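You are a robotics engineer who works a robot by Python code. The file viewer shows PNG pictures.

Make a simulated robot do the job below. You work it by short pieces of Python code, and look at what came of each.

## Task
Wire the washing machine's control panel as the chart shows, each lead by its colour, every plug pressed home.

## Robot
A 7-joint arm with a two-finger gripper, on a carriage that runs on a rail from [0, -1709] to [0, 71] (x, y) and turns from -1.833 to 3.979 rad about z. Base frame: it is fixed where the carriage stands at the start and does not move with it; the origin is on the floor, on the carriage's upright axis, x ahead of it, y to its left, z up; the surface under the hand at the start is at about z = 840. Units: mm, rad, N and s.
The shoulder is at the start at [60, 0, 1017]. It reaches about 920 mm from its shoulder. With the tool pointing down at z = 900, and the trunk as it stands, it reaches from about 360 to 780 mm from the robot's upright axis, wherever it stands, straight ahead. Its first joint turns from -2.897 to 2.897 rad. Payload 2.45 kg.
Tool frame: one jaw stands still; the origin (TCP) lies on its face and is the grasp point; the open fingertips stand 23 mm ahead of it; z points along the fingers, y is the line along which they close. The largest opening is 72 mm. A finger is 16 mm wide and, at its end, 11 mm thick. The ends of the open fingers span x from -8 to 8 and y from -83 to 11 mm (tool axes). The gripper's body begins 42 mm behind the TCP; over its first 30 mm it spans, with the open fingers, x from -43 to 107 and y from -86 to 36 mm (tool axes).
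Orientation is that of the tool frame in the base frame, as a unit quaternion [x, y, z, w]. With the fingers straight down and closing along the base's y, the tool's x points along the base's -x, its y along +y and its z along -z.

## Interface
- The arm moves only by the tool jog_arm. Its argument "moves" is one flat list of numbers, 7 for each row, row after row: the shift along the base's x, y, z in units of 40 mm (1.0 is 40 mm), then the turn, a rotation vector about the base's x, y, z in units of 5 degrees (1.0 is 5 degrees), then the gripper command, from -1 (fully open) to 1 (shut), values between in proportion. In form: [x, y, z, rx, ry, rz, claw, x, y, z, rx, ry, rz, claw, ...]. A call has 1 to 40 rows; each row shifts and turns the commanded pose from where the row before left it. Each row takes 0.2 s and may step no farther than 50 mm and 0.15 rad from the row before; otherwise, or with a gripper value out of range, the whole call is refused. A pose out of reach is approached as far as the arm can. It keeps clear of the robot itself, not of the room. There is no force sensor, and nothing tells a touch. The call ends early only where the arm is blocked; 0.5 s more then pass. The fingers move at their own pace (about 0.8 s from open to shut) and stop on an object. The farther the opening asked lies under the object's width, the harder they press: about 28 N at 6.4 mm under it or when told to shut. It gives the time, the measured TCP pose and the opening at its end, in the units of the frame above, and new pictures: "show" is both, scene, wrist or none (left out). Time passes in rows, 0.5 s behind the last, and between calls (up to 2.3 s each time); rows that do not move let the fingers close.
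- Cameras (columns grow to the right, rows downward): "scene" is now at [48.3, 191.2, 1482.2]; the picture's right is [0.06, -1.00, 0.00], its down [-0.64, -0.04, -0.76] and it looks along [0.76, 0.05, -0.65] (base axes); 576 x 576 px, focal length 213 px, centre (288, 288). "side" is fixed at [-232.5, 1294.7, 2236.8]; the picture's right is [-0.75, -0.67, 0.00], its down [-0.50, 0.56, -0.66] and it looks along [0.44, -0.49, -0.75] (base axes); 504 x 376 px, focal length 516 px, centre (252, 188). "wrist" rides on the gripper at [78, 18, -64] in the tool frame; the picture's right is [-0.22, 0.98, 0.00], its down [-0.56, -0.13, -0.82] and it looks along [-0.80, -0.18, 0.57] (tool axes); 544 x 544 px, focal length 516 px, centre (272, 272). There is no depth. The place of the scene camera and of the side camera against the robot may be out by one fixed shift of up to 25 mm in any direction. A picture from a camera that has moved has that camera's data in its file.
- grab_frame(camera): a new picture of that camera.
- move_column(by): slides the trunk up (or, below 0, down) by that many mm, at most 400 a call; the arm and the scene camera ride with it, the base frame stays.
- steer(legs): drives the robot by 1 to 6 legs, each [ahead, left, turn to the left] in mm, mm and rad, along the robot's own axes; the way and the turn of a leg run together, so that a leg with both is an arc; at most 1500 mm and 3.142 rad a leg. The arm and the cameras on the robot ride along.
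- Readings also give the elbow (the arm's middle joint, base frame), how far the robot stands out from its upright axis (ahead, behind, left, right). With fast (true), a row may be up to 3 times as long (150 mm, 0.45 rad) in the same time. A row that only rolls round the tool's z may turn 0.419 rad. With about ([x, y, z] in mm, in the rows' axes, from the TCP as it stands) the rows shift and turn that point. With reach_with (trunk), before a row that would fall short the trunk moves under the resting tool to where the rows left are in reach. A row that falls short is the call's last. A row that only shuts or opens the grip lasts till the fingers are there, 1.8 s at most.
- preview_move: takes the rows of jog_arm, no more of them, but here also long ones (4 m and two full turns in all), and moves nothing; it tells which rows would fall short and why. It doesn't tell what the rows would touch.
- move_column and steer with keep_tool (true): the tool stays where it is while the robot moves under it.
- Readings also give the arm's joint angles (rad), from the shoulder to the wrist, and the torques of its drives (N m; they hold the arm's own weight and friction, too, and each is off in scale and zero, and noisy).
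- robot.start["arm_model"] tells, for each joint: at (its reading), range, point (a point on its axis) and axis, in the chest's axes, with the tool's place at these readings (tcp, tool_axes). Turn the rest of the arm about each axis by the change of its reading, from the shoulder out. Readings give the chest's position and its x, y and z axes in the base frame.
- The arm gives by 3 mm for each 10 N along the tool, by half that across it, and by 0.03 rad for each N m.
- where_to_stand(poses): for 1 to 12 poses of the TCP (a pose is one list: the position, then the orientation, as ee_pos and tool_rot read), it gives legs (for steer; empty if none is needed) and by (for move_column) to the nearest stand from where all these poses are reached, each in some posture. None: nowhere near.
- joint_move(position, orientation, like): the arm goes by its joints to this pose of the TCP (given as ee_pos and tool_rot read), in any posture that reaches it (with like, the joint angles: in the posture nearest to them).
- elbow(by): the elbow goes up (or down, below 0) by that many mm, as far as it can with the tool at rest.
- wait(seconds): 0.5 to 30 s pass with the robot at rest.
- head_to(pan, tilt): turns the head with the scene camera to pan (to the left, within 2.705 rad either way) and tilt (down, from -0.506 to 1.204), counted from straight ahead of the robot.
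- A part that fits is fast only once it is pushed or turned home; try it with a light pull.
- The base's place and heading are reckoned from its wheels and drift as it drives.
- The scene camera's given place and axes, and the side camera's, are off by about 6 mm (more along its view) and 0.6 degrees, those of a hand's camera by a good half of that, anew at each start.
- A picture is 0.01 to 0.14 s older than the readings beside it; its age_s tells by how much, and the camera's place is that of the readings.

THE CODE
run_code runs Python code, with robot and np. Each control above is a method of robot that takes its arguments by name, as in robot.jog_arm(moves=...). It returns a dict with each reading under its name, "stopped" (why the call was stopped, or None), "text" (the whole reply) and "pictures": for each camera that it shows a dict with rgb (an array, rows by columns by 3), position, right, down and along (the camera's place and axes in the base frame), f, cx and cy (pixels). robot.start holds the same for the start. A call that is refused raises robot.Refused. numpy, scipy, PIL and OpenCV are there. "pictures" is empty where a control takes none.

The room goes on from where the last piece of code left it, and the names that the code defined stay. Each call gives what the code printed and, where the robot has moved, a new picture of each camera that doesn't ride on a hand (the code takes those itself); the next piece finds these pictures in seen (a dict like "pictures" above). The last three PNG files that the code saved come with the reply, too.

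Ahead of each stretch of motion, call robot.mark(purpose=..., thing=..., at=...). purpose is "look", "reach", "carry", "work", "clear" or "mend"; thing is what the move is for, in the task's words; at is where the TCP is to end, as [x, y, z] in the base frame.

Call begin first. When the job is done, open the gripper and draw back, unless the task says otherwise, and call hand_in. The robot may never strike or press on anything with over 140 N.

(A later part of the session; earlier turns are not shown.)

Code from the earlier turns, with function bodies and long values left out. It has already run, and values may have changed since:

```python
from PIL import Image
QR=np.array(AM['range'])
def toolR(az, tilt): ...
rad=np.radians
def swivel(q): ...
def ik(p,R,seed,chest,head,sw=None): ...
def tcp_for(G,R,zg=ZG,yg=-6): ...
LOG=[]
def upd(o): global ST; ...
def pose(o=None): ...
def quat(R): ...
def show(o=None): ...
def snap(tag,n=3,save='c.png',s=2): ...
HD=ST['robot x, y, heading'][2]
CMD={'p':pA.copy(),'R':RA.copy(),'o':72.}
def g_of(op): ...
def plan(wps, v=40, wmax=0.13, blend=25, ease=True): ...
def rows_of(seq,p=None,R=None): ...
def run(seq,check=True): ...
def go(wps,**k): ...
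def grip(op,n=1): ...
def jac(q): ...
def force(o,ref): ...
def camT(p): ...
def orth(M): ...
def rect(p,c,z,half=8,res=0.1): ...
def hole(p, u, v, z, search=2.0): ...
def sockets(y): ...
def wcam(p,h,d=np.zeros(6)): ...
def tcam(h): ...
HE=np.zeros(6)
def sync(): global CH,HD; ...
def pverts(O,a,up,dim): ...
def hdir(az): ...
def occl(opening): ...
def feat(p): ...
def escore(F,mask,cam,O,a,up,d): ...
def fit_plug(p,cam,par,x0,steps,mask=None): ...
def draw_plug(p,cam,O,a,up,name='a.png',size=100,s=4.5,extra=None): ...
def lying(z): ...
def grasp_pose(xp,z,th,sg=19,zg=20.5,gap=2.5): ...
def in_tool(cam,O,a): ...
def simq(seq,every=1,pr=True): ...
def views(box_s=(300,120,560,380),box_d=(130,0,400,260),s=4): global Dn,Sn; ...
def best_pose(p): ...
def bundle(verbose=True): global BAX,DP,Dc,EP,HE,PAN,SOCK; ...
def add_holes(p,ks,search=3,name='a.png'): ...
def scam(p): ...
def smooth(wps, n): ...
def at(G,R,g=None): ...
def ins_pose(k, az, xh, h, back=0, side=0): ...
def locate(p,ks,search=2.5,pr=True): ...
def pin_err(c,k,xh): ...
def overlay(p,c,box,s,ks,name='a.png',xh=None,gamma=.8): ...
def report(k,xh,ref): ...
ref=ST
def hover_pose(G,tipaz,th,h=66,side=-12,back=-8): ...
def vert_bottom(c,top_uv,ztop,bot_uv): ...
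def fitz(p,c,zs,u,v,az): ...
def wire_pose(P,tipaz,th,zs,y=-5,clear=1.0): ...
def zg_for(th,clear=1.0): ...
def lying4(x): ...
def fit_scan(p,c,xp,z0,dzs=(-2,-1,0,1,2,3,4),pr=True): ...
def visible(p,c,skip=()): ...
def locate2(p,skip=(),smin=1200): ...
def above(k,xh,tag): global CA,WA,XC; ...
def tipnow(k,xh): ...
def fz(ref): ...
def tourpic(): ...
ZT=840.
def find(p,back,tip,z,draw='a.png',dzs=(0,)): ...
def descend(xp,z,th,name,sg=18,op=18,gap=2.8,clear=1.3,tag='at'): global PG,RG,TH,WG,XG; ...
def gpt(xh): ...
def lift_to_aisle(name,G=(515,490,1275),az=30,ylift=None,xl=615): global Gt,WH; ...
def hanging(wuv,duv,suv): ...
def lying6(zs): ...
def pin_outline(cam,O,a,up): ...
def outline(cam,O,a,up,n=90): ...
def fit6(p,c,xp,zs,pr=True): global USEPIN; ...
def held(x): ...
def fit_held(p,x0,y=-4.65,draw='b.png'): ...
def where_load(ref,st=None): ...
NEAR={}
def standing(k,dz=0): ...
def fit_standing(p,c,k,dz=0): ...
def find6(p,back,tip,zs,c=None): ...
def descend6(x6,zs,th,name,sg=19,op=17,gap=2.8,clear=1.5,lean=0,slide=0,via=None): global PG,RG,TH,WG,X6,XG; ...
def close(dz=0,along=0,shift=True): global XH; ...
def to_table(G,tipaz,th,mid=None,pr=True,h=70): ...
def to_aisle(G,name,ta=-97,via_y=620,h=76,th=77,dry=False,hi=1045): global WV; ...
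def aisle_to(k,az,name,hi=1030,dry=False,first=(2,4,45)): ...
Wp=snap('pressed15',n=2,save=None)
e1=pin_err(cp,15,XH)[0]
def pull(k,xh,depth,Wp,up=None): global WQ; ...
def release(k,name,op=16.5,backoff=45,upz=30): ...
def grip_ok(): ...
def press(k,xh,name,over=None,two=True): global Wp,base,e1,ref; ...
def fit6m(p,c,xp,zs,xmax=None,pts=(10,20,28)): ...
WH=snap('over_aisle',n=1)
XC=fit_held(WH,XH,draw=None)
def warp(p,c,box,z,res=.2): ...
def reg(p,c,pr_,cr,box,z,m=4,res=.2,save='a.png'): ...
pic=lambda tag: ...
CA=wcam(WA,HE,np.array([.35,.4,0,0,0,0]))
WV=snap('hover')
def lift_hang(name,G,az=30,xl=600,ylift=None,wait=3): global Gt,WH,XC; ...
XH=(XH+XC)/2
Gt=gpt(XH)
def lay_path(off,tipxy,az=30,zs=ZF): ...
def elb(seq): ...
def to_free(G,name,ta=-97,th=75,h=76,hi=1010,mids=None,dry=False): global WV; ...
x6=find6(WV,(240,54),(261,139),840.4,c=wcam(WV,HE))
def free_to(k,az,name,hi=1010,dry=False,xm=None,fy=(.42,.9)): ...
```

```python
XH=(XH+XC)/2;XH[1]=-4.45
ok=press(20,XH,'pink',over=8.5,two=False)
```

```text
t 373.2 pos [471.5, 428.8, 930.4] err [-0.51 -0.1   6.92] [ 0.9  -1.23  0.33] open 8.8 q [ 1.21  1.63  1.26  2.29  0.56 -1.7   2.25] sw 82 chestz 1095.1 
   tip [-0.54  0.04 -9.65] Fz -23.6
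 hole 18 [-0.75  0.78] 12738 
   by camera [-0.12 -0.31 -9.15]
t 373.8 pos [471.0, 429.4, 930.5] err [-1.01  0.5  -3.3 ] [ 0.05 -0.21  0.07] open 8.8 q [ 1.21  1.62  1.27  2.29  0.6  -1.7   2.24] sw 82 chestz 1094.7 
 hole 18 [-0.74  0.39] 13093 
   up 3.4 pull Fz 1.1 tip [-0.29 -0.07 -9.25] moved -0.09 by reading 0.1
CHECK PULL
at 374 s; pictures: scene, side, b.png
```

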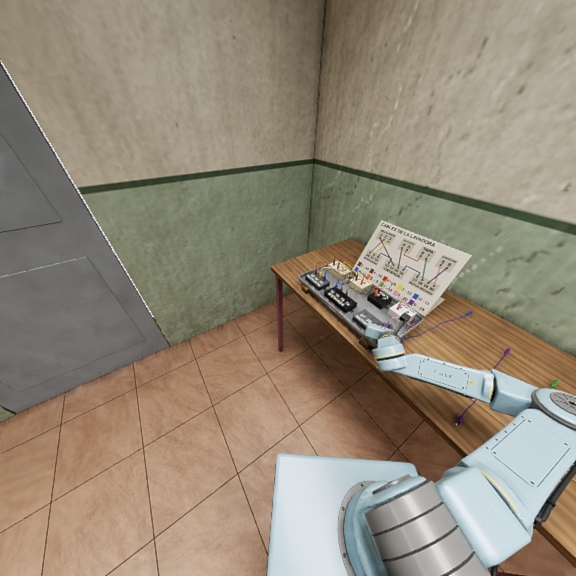

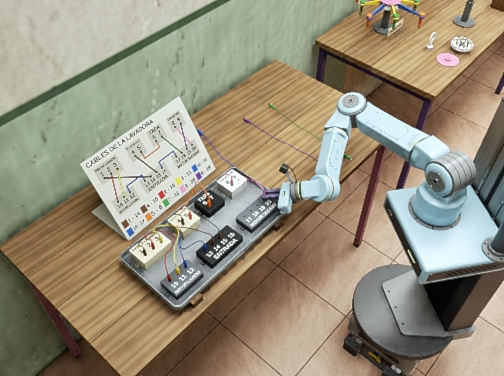

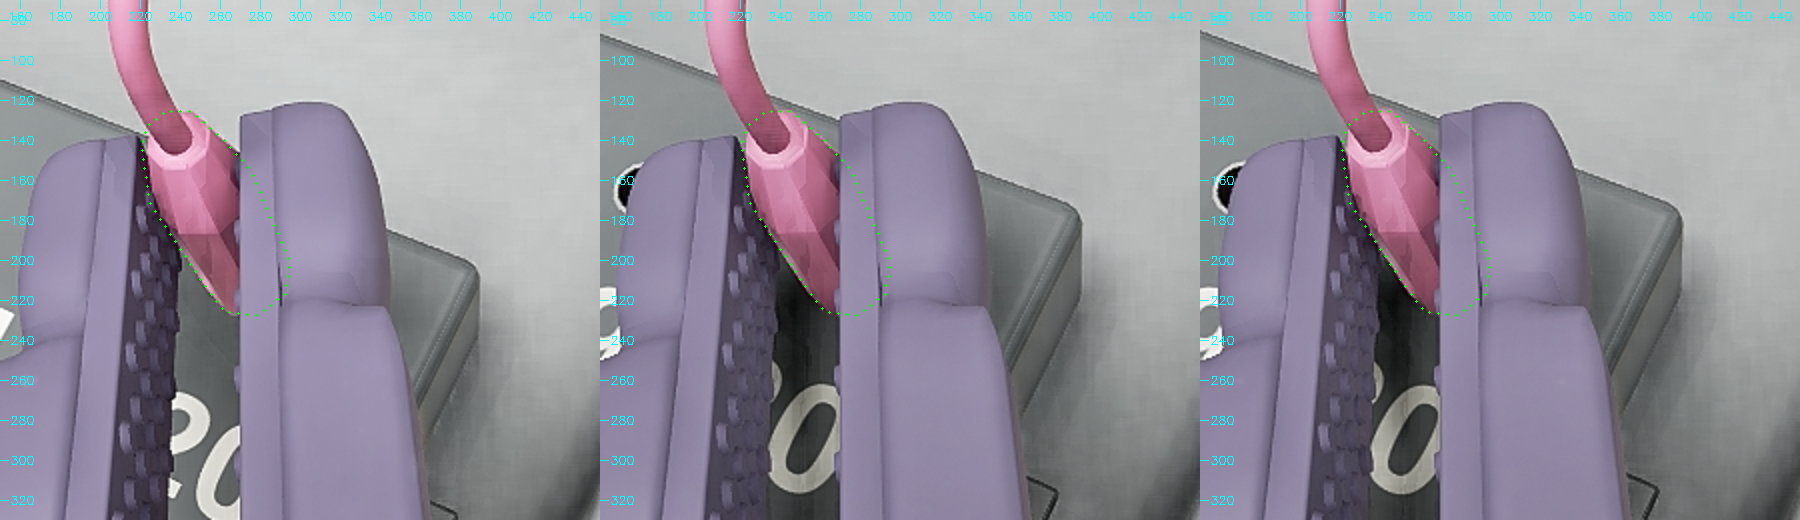

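```python
where_load(ref,LOG[-2])
pull(20,XH,e1[2],Wp,up=4.6)
```

```text
0 [ -0.74   0.32 -21.26] 3.1 | 20 [ -1.23   0.47 -22.81] 3.7 | 40 [ -1.91   0.55 -24.48] 7.2 | 60 [ -2.86   0.52 -26.23] 15.0 | 80 [ -4.14   0.28 -27.98] 29.1 | 100 [ -5.81  -0.26 -29.58] 52.0 | 120 [ -7.93  -1.2  -30.8 ] 86.8 | [-0.13  8.87 -9.18 -0.55  3.99  2.22 -0.02]
t 374.2 pos [471.3, 429.4, 930.8] err [-0.71  0.5  -4.3 ] [-0.31  0.11  0.04] open 8.8 q [ 1.2   1.61  1.27  2.29  0.61 -1.7   2.24] sw 82 chestz 1094.9 
 hole 18 [-0.83  0.44] 14077 
   up 4.6 pull Fz 7.4 tip [-0.15  0.16 -9.6 ] moved -0.45 by reading 0.3
HOLDS
at 374 s; pictures: scene, side, b.png
```

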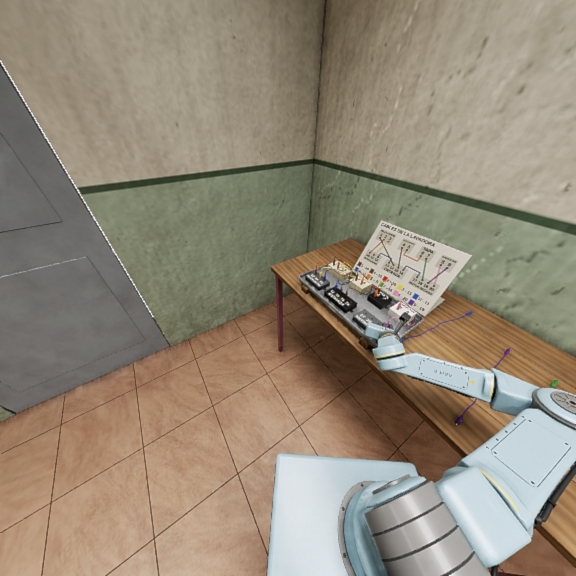

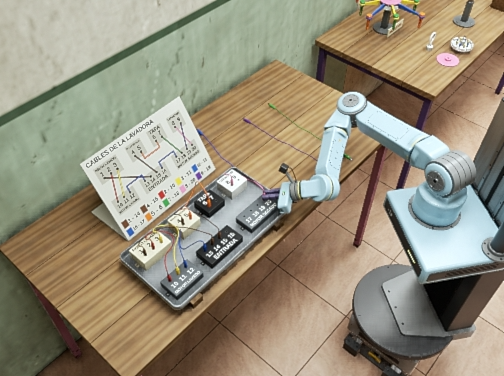

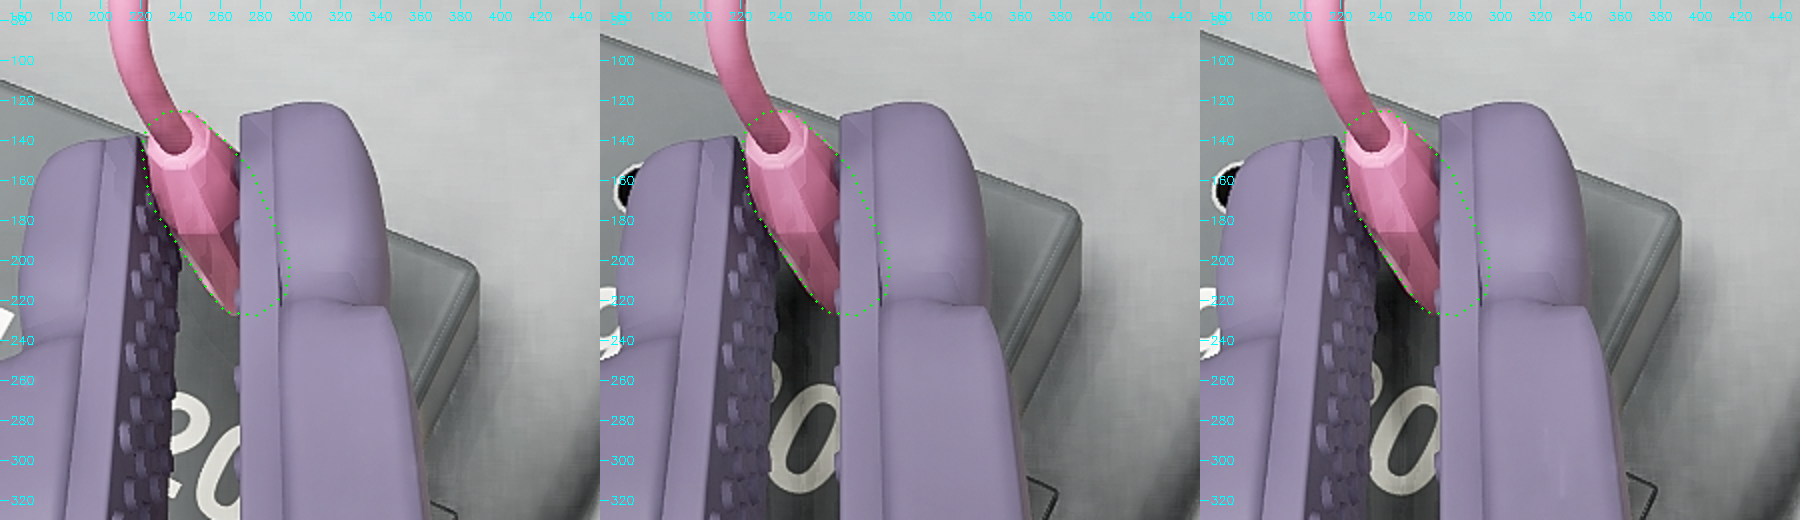

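```python
release(20,'pink')
W=snap('rel20',save='a.png');c=locate2(W);print(fit_standing(W,c,20,0))
G=NEAR['green'][0][:2]
mid=[([425,350,1000],toolR(rad(22),rad(50)),20),([435,170,985],toolR(rad(4),rad(6)),20)]
seq,ph=to_table(G,174,65,mid=mid,pr=True);print(elb(seq)[:,2].min())
qs=np.array(simq(seq,pr=False));assert qs[:,4].max()<2.86 and qs[:,6].max()<2.9 and qs[:,3].max()<2.56
robot.mark(purpose='reach',thing='green lead',at=[float(v) for v in ph])
run(seq);WV=snap('hover');print(ST['elbow'])
```

```text
t 375.7 pos [435.4, 401.9, 961.9] err [-0.04 -0.61 -0.7 ] [0.07 0.06 0.15] open 16.0 q [ 1.25  1.6   1.32  2.45  0.72 -1.86  2.29] sw 84 chestz 1095.1 
 hole 17 [-0.85 -0.03] 8016 
 hole 18 [-0.82 -0.09] 9297 
 hole 19 [-0.75 -0.06] 11309 
(array([-0.29, -0.03, 25.31,  1.04, -3.18]), np.float64(3.7002982637834463))
0 [433.55 393.02 969.36] [ 1.26  1.57  1.37  2.47  0.86 -1.9   2.32] 0.0 0.14 
3 [426.27 327.2  998.1 ] [ 1.37  1.42  1.6   2.48  1.52 -1.9   2.34] 0.0 0.16 
6 [431.44 234.05 990.34] [ 1.62  1.38  1.66  2.38  1.93 -1.74  2.09] 0.0 0.14 
9 [442.75 136.16 971.73] [ 1.8   1.4   1.61  2.17  2.34 -1.82  1.83] 0.0 0.11 
12 [467.56  27.84 929.26] [ 1.89  1.49  1.49  1.81  2.72 -2.14  1.69] 0.0 0.15 
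14 [467.93  20.24 900.63] [ 1.89  1.53  1.45  1.8   2.65 -2.11  1.65] 0.0 0.02 
15 j5 max 2.72 j6 max -1.74 j7 1.65 2.38
1088.415112823506
t 379.2 pos [466.9, 19.8, 899.3] err [-1.03 -0.44 -1.33] [ 0.18 -0.25 -0.03] open 20.2 q [ 1.88  1.45  1.36  1.8   2.63 -1.96  1.52] sw 76 chestz 1095.9 
[295.9, -192.5, 1135.2]
at 379 s; pictures: scene, side, a.png, c.png
```

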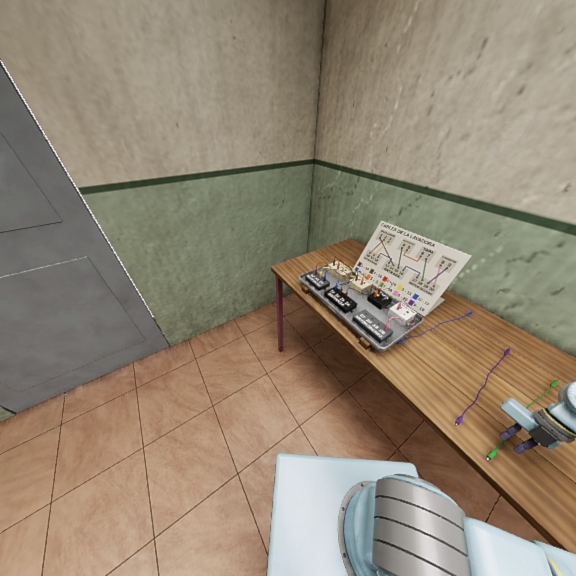

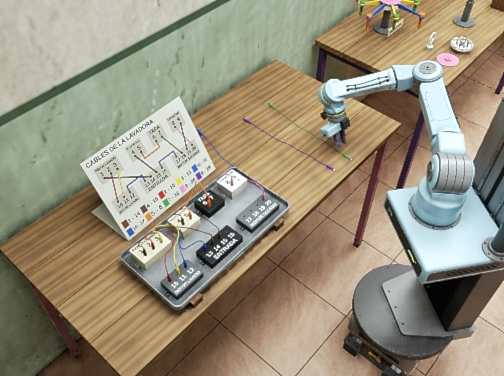

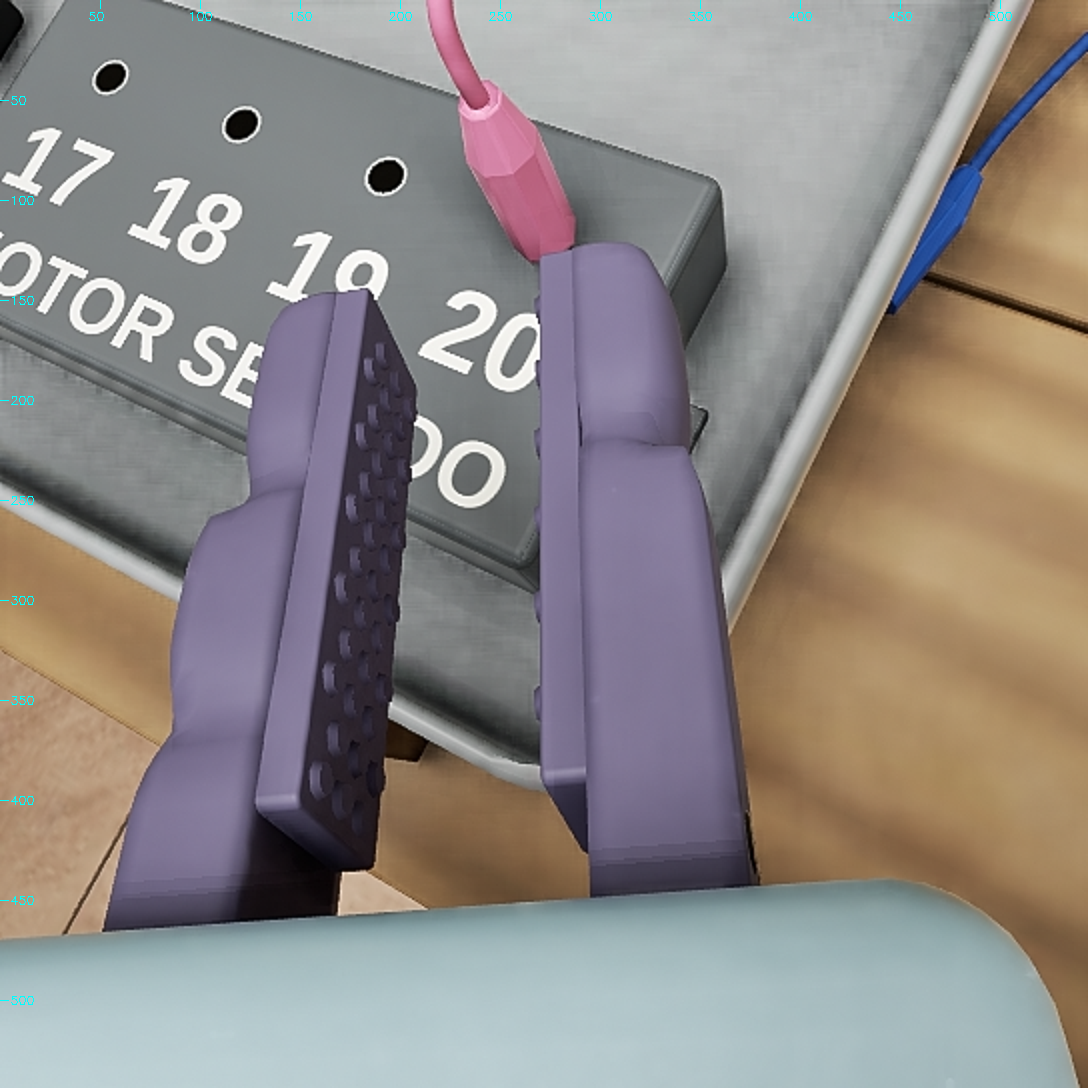

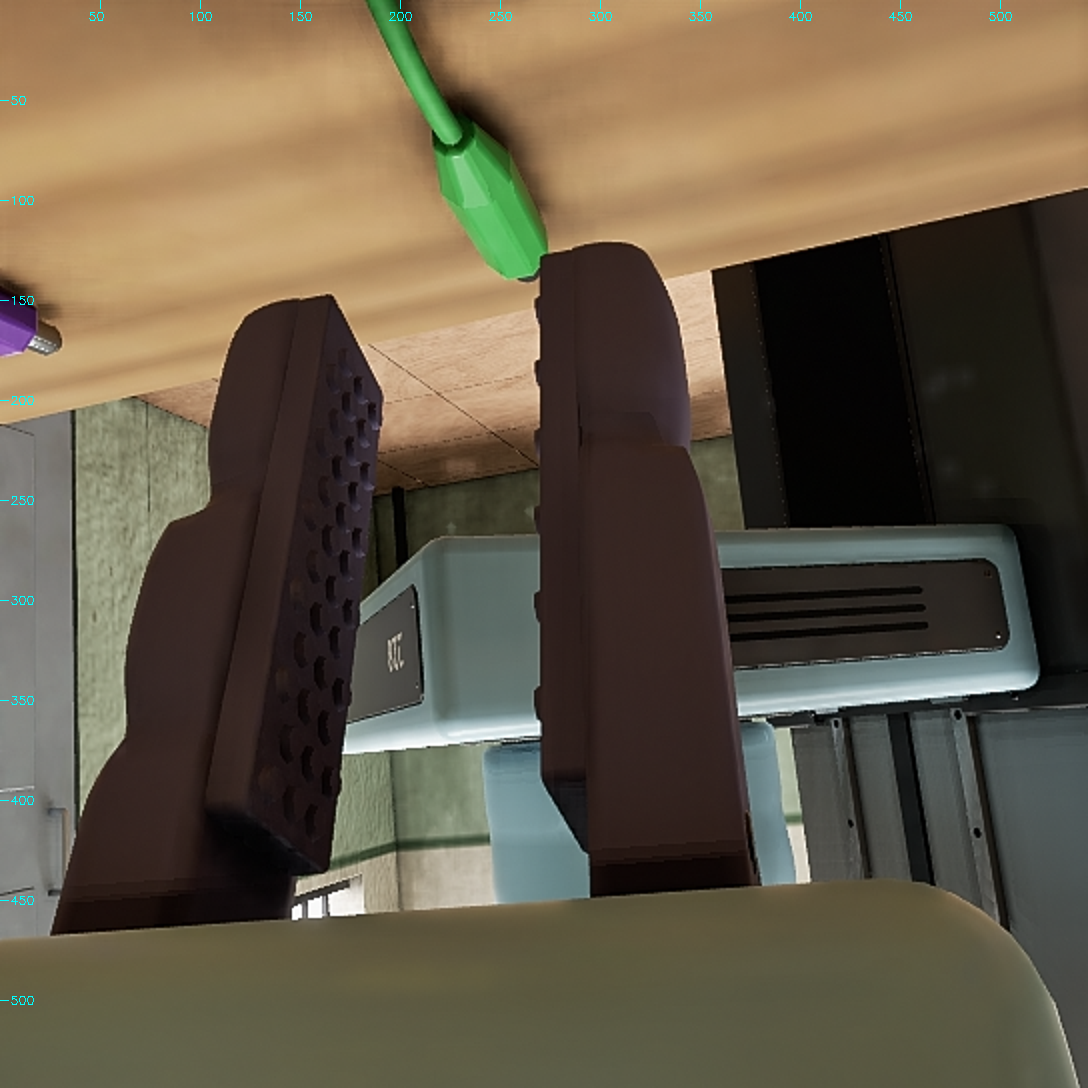

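```python
xp=find(WV,(227,68),(264,134),845.4,draw='c.png')
descend(xp,845.0,65,'green lead',sg=19.3,op=17)
if grip_ok(): close()
```

```text
len 40.8 plug [407.51  38.36 175.21] 845.4 5.18
t 380.5 pos [433.9, 29.0, 864.2] err [-1.77  0.33 -1.33] [ 0.32 -0.06 -0.09] open 17.2 q [ 1.92  1.51  1.33  1.92  2.53 -1.91  1.57] sw 78 chestz 1092.6 
plug [407.    37.32 175.23] 846.0 5.45 in tool [-16.15  -6.47  28.37] [-0.91  0.    0.42] zg 20.85
ymid -6.5 zg 20.8 sg 17.8
t 381.5 pos [434.6, 30.6, 865.0] err [-1.21  0.32 -0.53] [ 0.19 -0.02 -0.18] open 8.9 q [ 1.92  1.51  1.33  1.91  2.53 -1.91  1.57] sw 78 chestz 1092.9 
held [-18.15  -4.65  29.98  65.29   4.55] [4.27, 4.24, 4.23, 4.22, 4.17, 3.86, 3.8]
zg 21.62 expected [-16.15  -6.47  28.37] 65
at 382 s; pictures: scene, side, c.png, b.png, a.png
```

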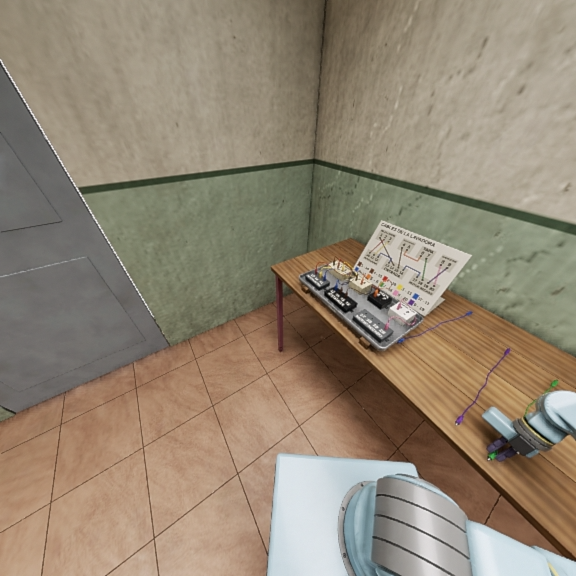

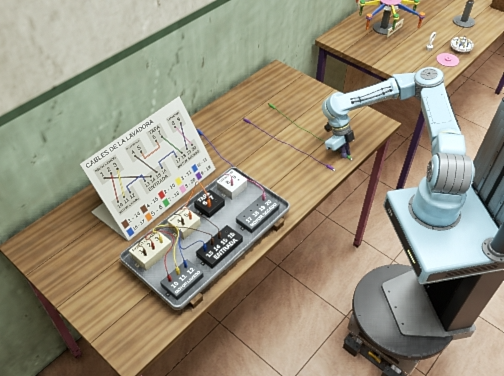

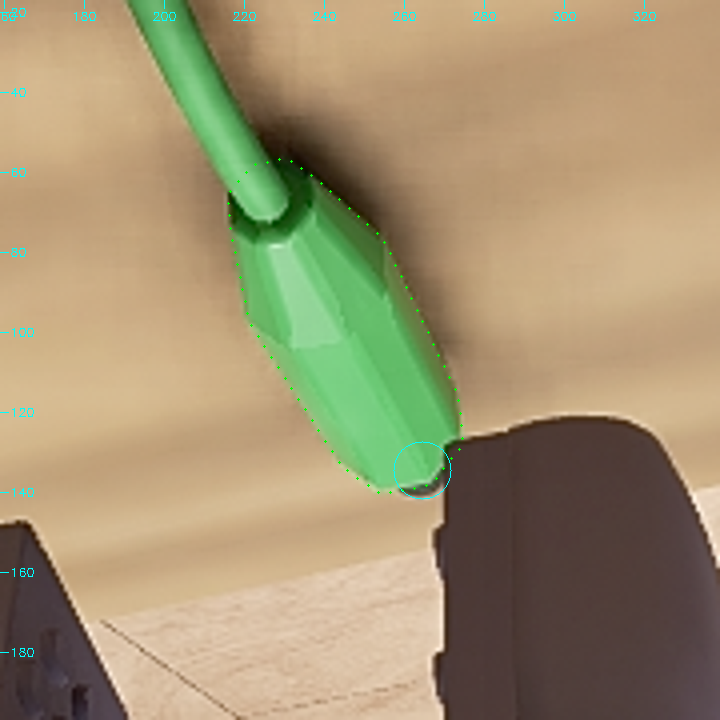

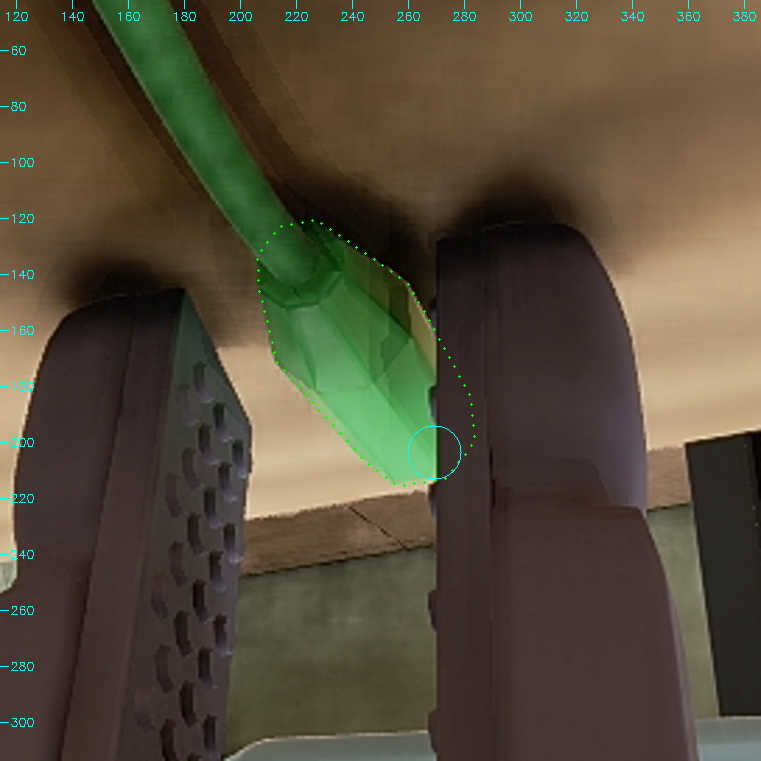

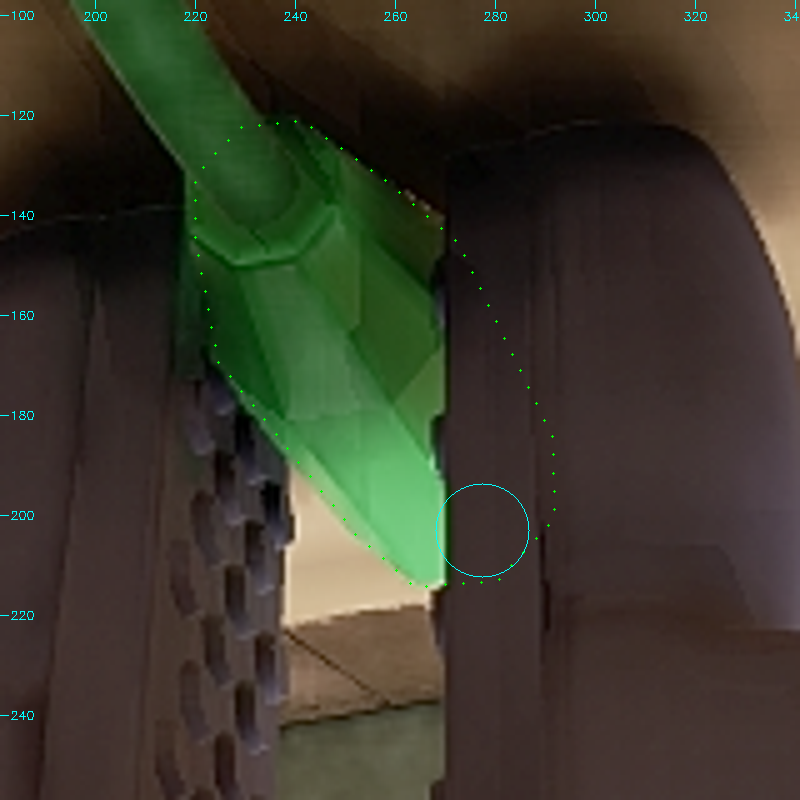

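```python
def lift_hang(name,G,az=8,xl=600,ylift=None,wait=3,vl=18):
    global Gt,WH,XC
    Gt=gpt(XH);th=XH[3];p0=CMD['p'].copy();R0_=CMD['R'].copy();y=p0[1] if ylift is None else ylift
    R1=toolR(rad(az),rad(th));az0=np.degrees(np.arctan2(R0_[1,0],R0_[0,0]));azl=min(az0,0)-6
    s1=plan([(p0+[5,0,40],R0_,0,25),([xl-50,y,1060],toolR(rad(azl),rad(20)),0),([xl-20,y,1160],toolR(rad(azl),rad(th-16)),0,36),(at([xl-5,y+(G[1]-y)*.15,1222],toolR(rad(azl),rad(th))),toolR(rad(azl+3),rad(th)),0,20),(at(G,R1),R1,0,vl)],v=44,wmax=.14)
    qs=np.array(simq(s1,pr=False));print('j',qs.min(0).round(2),qs.max(0).round(2));assert qs[:,4].max()<2.86 and qs[:,6].max()<2.9 and qs[:,3].max()<2.55
    robot.mark(purpose='carry',thing=name,at=[float(v) for v in s1[-1][0]])
    run(s1);upd(robot.wait(seconds=wait));print(ST['elbow'])
    WH=snap('hang',n=1);XC=fit_held(WH,XH,draw=None)
XH=np.array([-16.8,-4.65,28.9,65.1,3])
lift_hang('green lead',(550,225,1240),az=10,xl=595,ylift=22)
views(box_s=(400,280,560,440),box_d=(230,90,350,210),s=5)
```

```text
j [ 1.79  1.07  1.35  1.91  1.44 -1.96  1.58] [ 2.06  1.49  1.97  2.18  2.62 -1.45  1.86]
t 387.1 pos [531.6, 218.4, 1247.1] err [-0.36  1.3  -1.78] [-0.26 -0.07  0.45] open 8.9 q [ 1.74  1.18  2.03  2.19  1.55 -1.67  1.86] sw 86 chestz 1095.4 
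[318.1, -127.7, 1261.4]
held [-17.04  -4.65  29.15  65.44   0.25] [4.05, 4.05, 3.95, 3.82, 3.69, 3.65, 3.33]
at 391 s; pictures: scene, side, c.png, a.png, b.png
```

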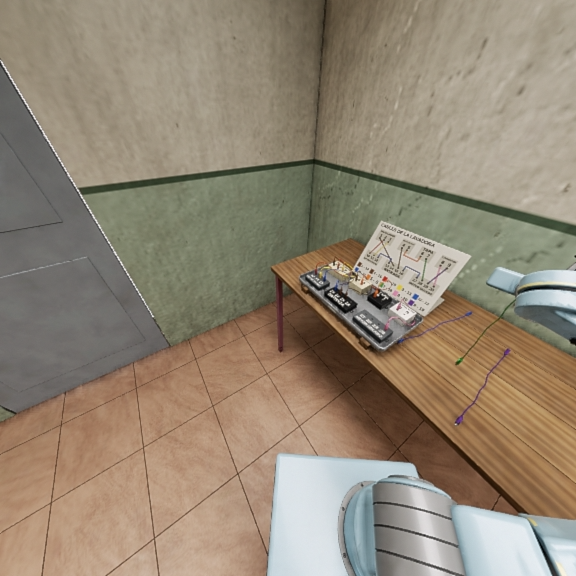

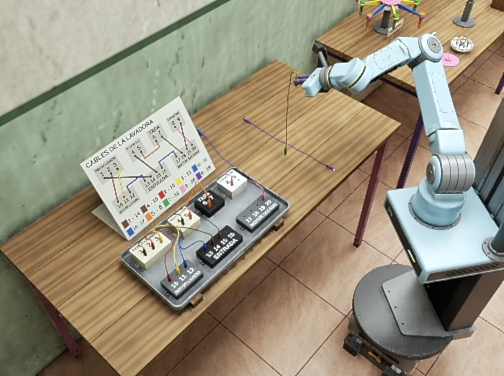

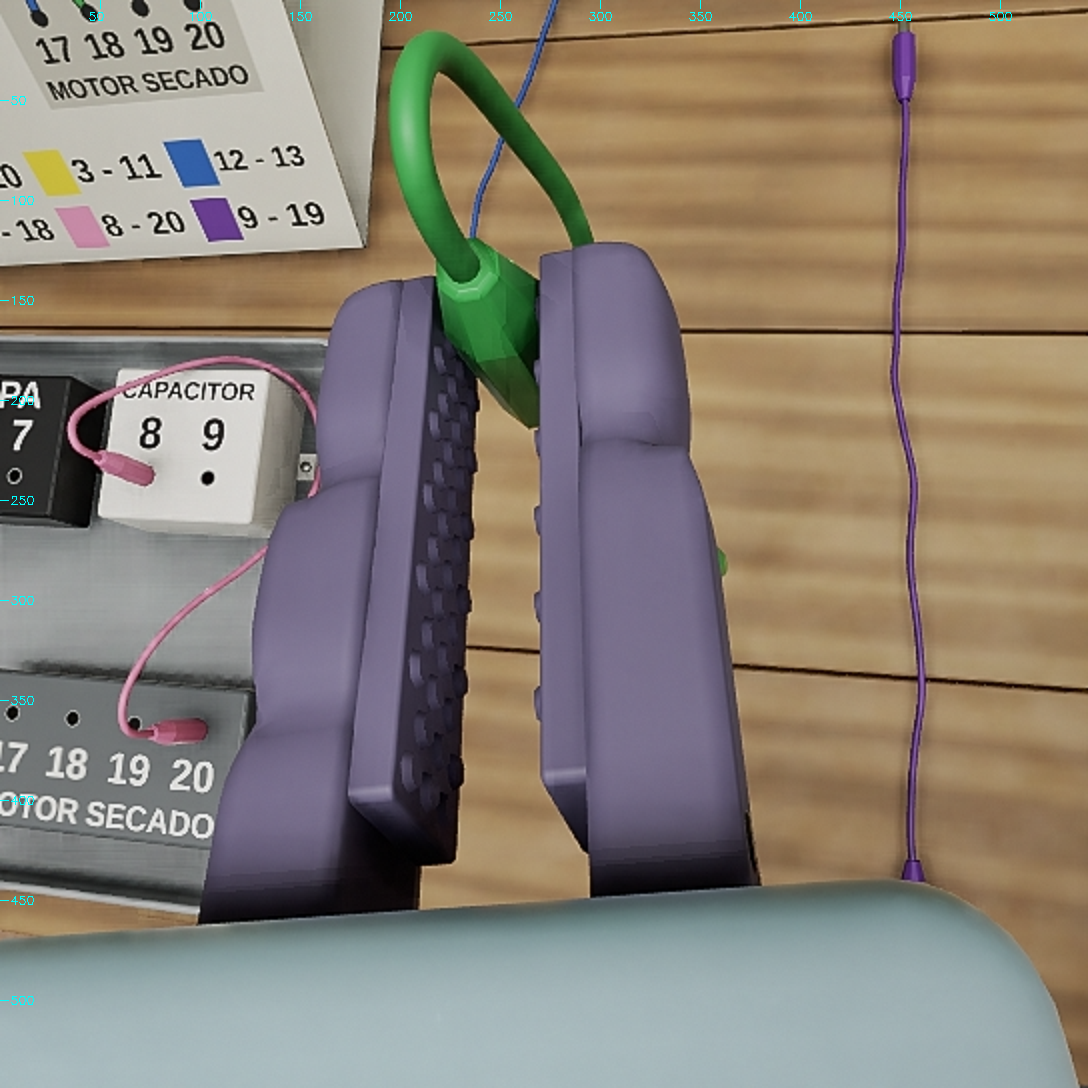

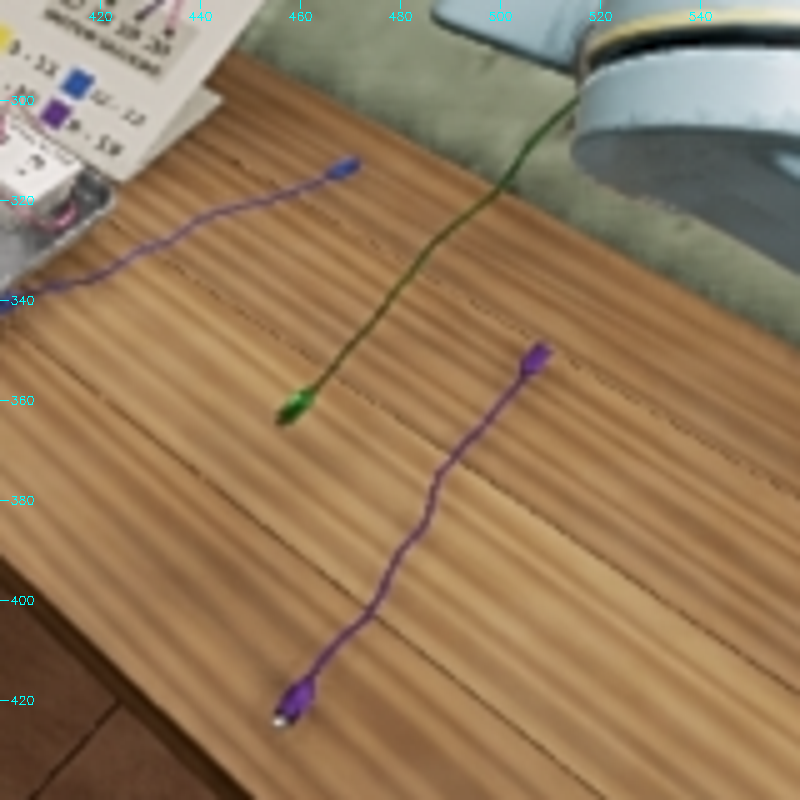

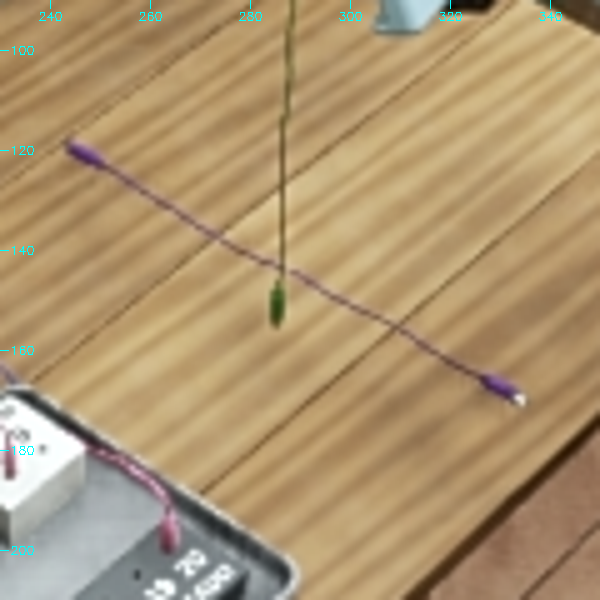

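```python
XH=(XH+XC)/2;Gt=gpt(XH)
off=hanging(None,(285.4,150.7),(459,361.3))
wp,R1,(x,y,zt)=lay_path(off,(570,218),az=10,zs=ZT);print(x,y,zt)
pI,RI=ins_pose(7,25,XH,7);R2=toolR(rad(17),rad(XH[3]))
wp+=[(at([556,345,1118],R2),R2,0,36),(at([565,430,1066],RI),RI,0,36),(at([582,515,1012],RI),RI,0,32),(pI+[-2,-3,30],RI,0,26),(pI+[0,0,16],RI,0,16),(pI,RI,0,12)]
seq=plan(wp);qs=np.array(simq(seq,4));assert qs[:,6].max()<2.9;print(elb(seq)[-1])
robot.mark(purpose='carry',thing='green plug to socket 7',at=[float(v) for v in pI])
run(seq);print(ST['elbow']);above(7,XH,'above7');views(box_s=(340,250,520,420),box_d=(170,110,340,270),s=4.5)
```

```text
hanging [573.01 224.28 909.92] [array([0.2, 0.8]), array([ 1. , -0.4])] offset [  22.89   -0.74 -330.02]
547.1054106227504 218.73699778660475 1194.0239205660166
0 [ 531.34  215.21 1242.39] [ 1.74  1.19  2.02  2.2   1.55 -1.67  1.87] 0.0 0.01 
4 [ 529.35  219.55 1193.7 ] [ 1.72  1.25  1.94  2.28  1.44 -1.71  1.96] 0.0 0.03 
8 [ 536.81  308.1  1138.17] [ 1.48  1.34  1.79  2.25  1.31 -1.79  2.07] 0.0 0.07 
12 [ 551.29  426.67 1069.14] [ 1.23  1.45  1.62  2.09  1.05 -1.62  1.98] 0.0 0.06 
16 [ 573.68  520.23 1002.12] [ 1.    1.55  1.5   1.82  0.89 -1.56  1.99] 0.0 0.06 
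20 [583.78 543.06 950.97] [ 0.94  1.62  1.44  1.72  0.78 -1.49  1.99] 0.0 0.01 
[ 442.2   149.8  1069.41]
t 395.9 pos [582.9, 542.0, 948.8] err [-0.88 -1.06 -2.17] [-0.16  0.17  0.03] open 8.9 q [ 0.94  1.67  1.47  1.71  0.76 -1.5   1.95] sw 90 chestz 1097.7 
[439.3, 149.4, 1059.7]
held [-17.92  -4.65  29.44  66.48   1.15] [3.74, 3.73, 3.67, 3.67, 3.6, 3.51, 3.33]
pin err (array([-0.89, -0.59,  3.9 ]), array([-1.15, -0.67])) with earlier fit [-0.66 -0.48  4.98]
at 400 s; pictures: scene, side, c.png, a.png, b.png
```

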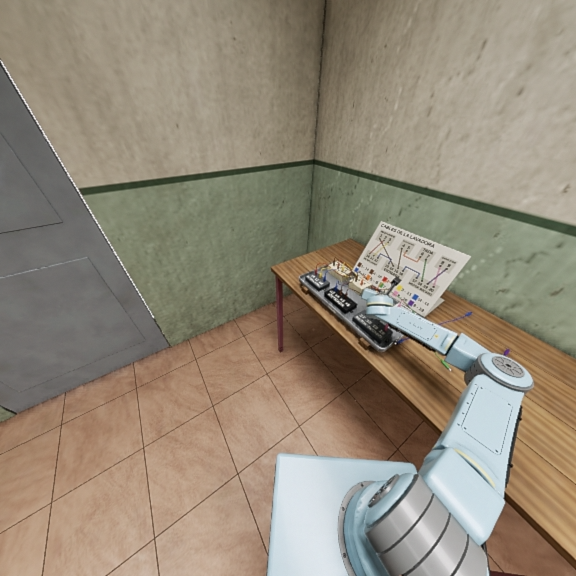

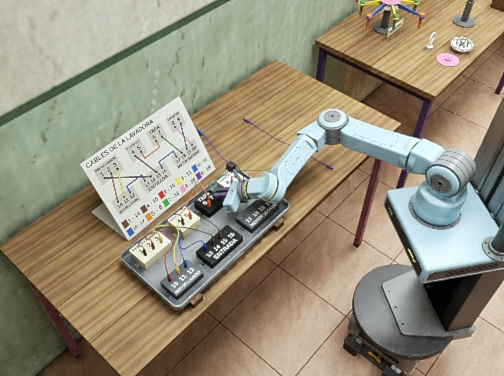

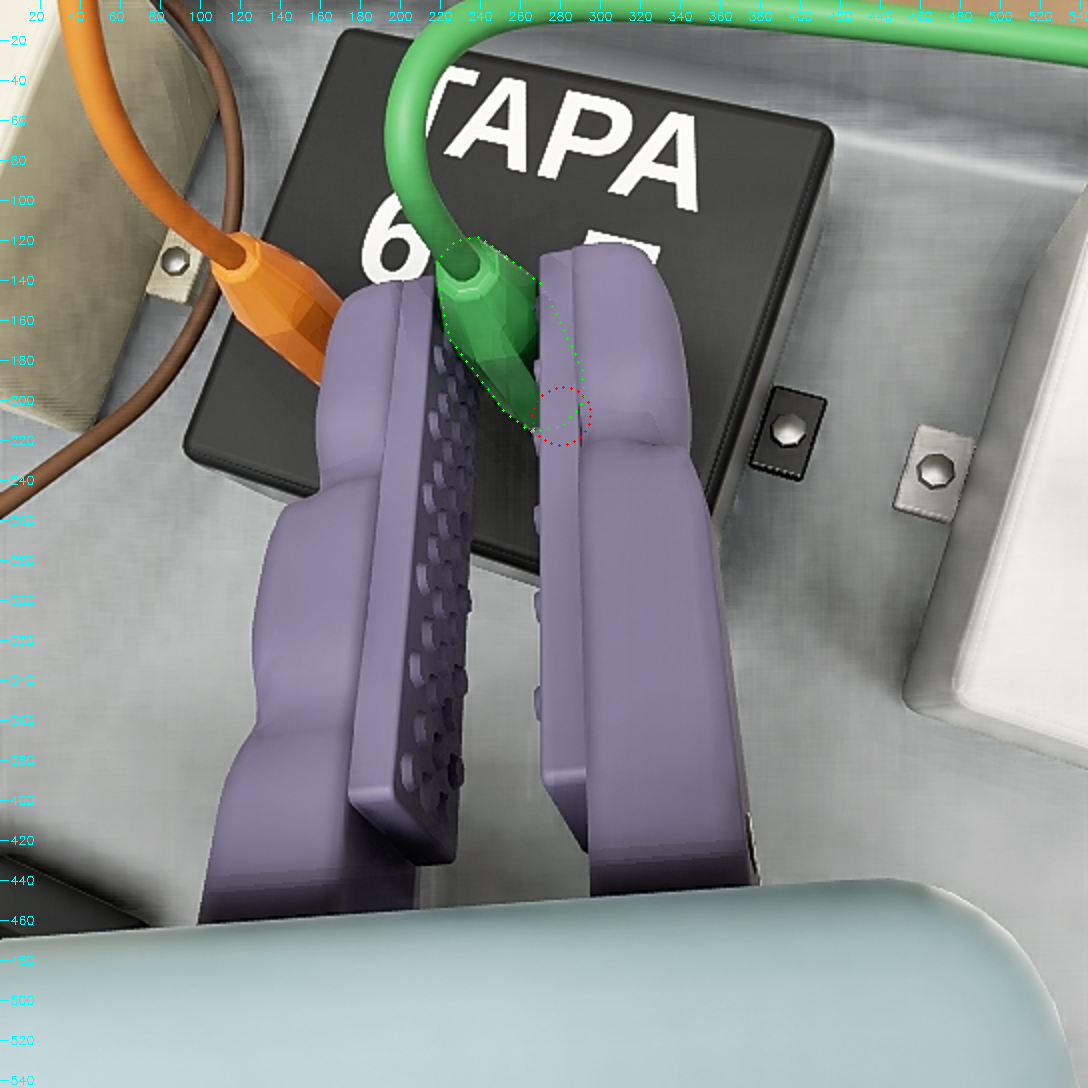

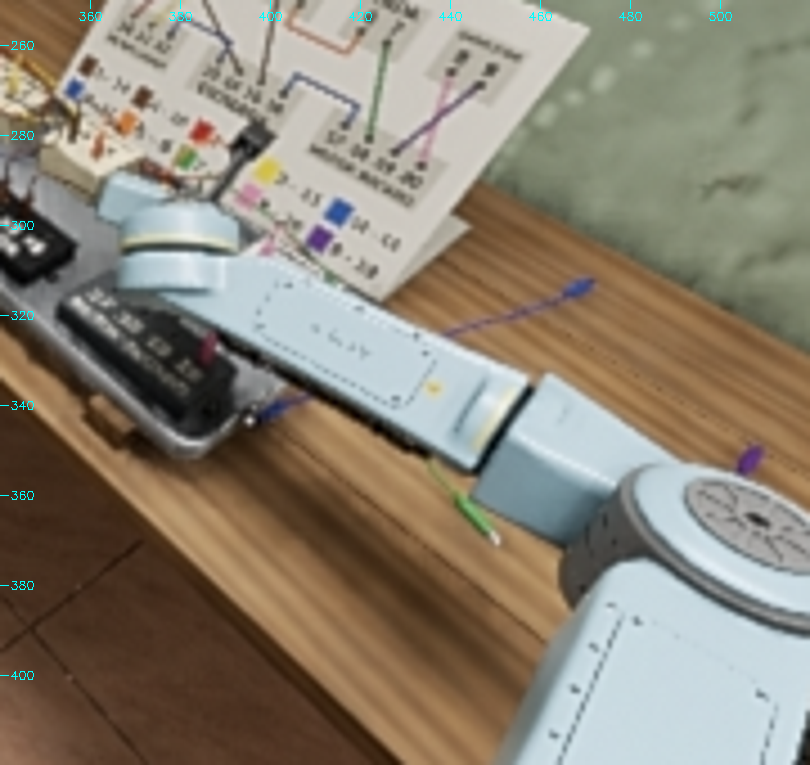

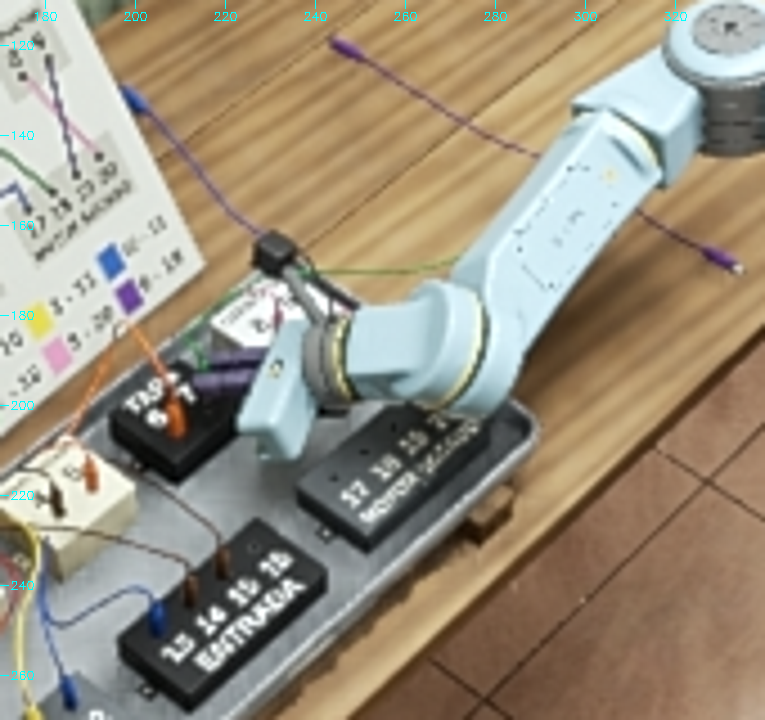

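```python
P6=pic('above6');c6=locate2(P6)
s=reg(WA,CA,P6,c6,(628,648,548,585),906.47)
assert np.abs(s).max()<2
CA=wcam(WA,HE,np.array([-s[0],-s[1],0,0,0,0]));print(pin_err(CA,7,XH))
ok=press(7,XH,'green',over=9.5,two=True)
```

```text
hole 7 [-0.19 -0.09] 17934 
shift of the world as seen [-1.8 -0.4] score 0.96
(array([ 1.14, -0.08,  4.98]), array([-0.06, -0.16]))
t 400.4 pos [582.8, 541.2, 938.9] err [ 0.15 -1.94 -0.09] [ 0.   -0.38  0.19] open 8.9 q [ 0.94  1.68  1.46  1.71  0.73 -1.5   1.96] sw 90 chestz 1097.8 
   tip [-0.77 -1.81 -4.97] Fz -6.4
t 401.7 pos [582.2, 541.8, 933.0] err [-0.45 -1.34  6.51] [ 0.44 -1.07 -0.05] open 8.9 q [ 0.94  1.7   1.45  1.71  0.69 -1.49  1.98] sw 90 chestz 1097.2 
   tip [ -0.88  -0.98 -10.58] Fz -23.3
   by camera [-0.91 -0.28 -9.72]
t 402.3 pos [583.2, 543.9, 932.6] err [ 0.55  0.76 -4.42] [-0.34 -0.03  0.16] open 8.9 q [ 0.94  1.68  1.45  1.71  0.73 -1.5   1.97] sw 89 chestz 1096.8 
   up 4.0 pull Fz 2.0 tip [ -0.45   0.63 -10.54] moved -0.82 by reading -0.4
CHECK PULL
at 402 s; pictures: scene, side, a.png, b.png
```

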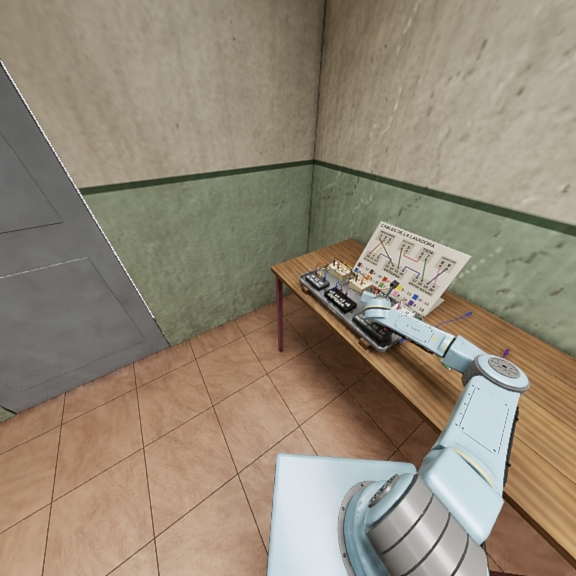

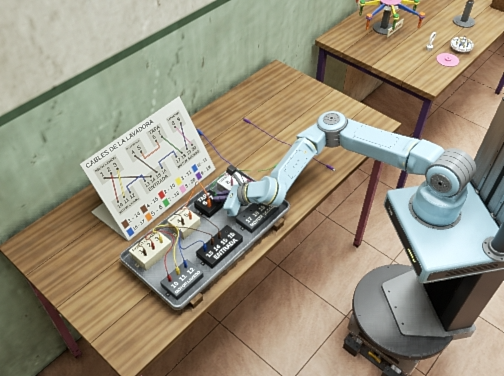

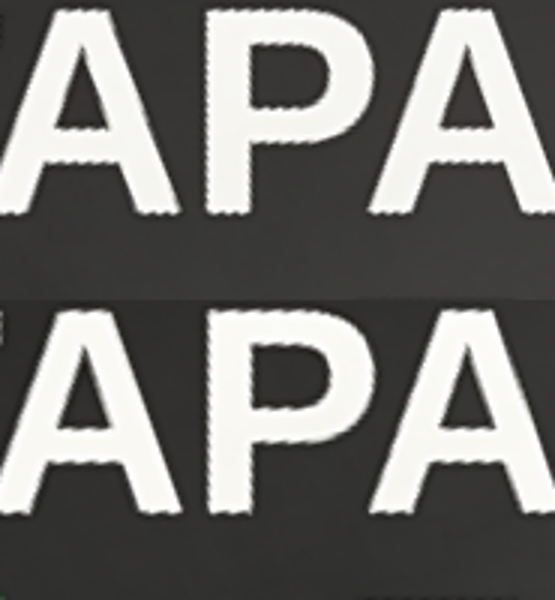

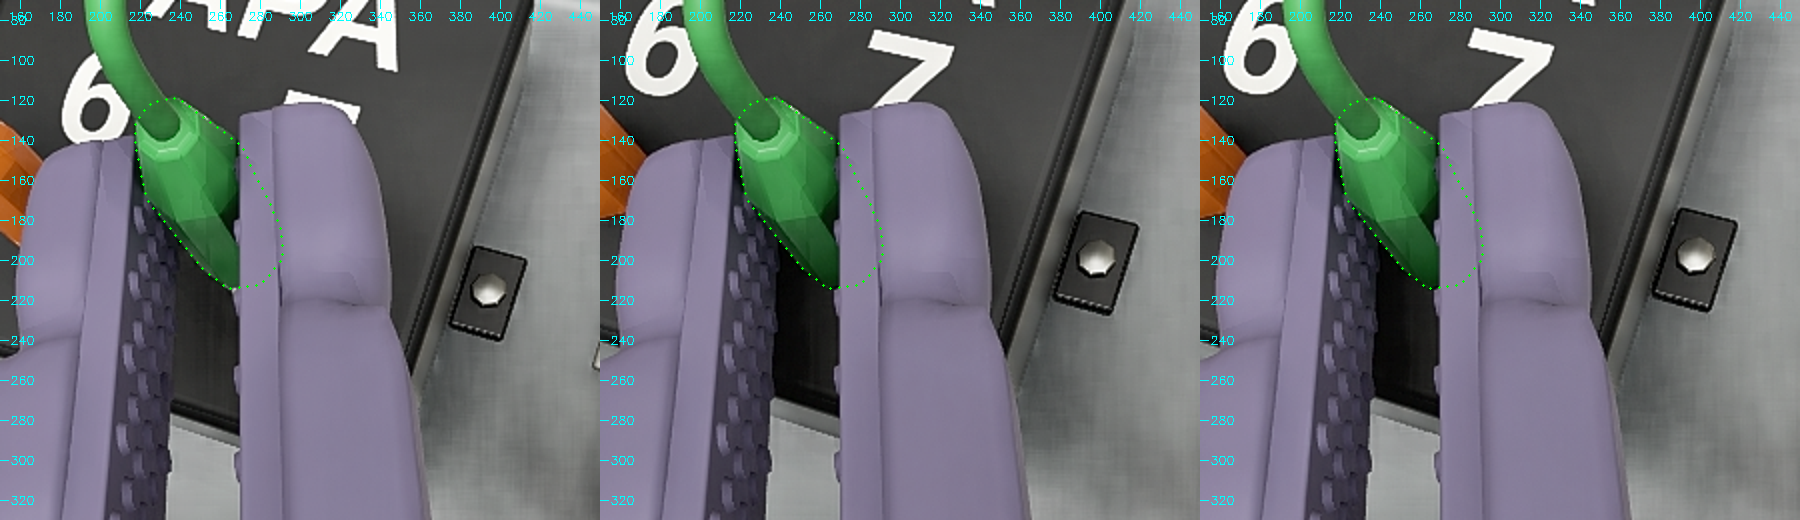

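```python
where_load(ref,LOG[-2])
ok=pull(7,XH,-10.4,Wp,up=5.7)
```

```text
0 [ -2.57  -0.31 -20.15] 5.6 | 20 [ -3.07  -0.24 -21.29] 4.1 | 40 [ -3.79  -0.28 -22.4 ] 5.8 | 60 [ -4.77  -0.48 -23.42] 11.5 | 80 [ -6.07  -0.88 -24.28] 22.6 | 100 [ -7.67  -1.52 -24.87] 40.1 | 120 [ -9.55  -2.39 -25.09] 65.1 | [-0.63 13.43 -9.1   0.6   3.6   1.4   0.02]
t 402.8 pos [583.3, 544.1, 932.8] err [ 0.65  0.96 -5.5 ] [-0.55  0.14 -0.23] open 8.9 q [ 0.94  1.68  1.45  1.7   0.74 -1.5   1.97] sw 89 chestz 1097.1 
   up 5.7 pull Fz 7.9 tip [ -0.33   0.1  -10.24] moved 0.16 by reading 0.2
HOLDS
at 403 s; pictures: scene, side, b.png
```

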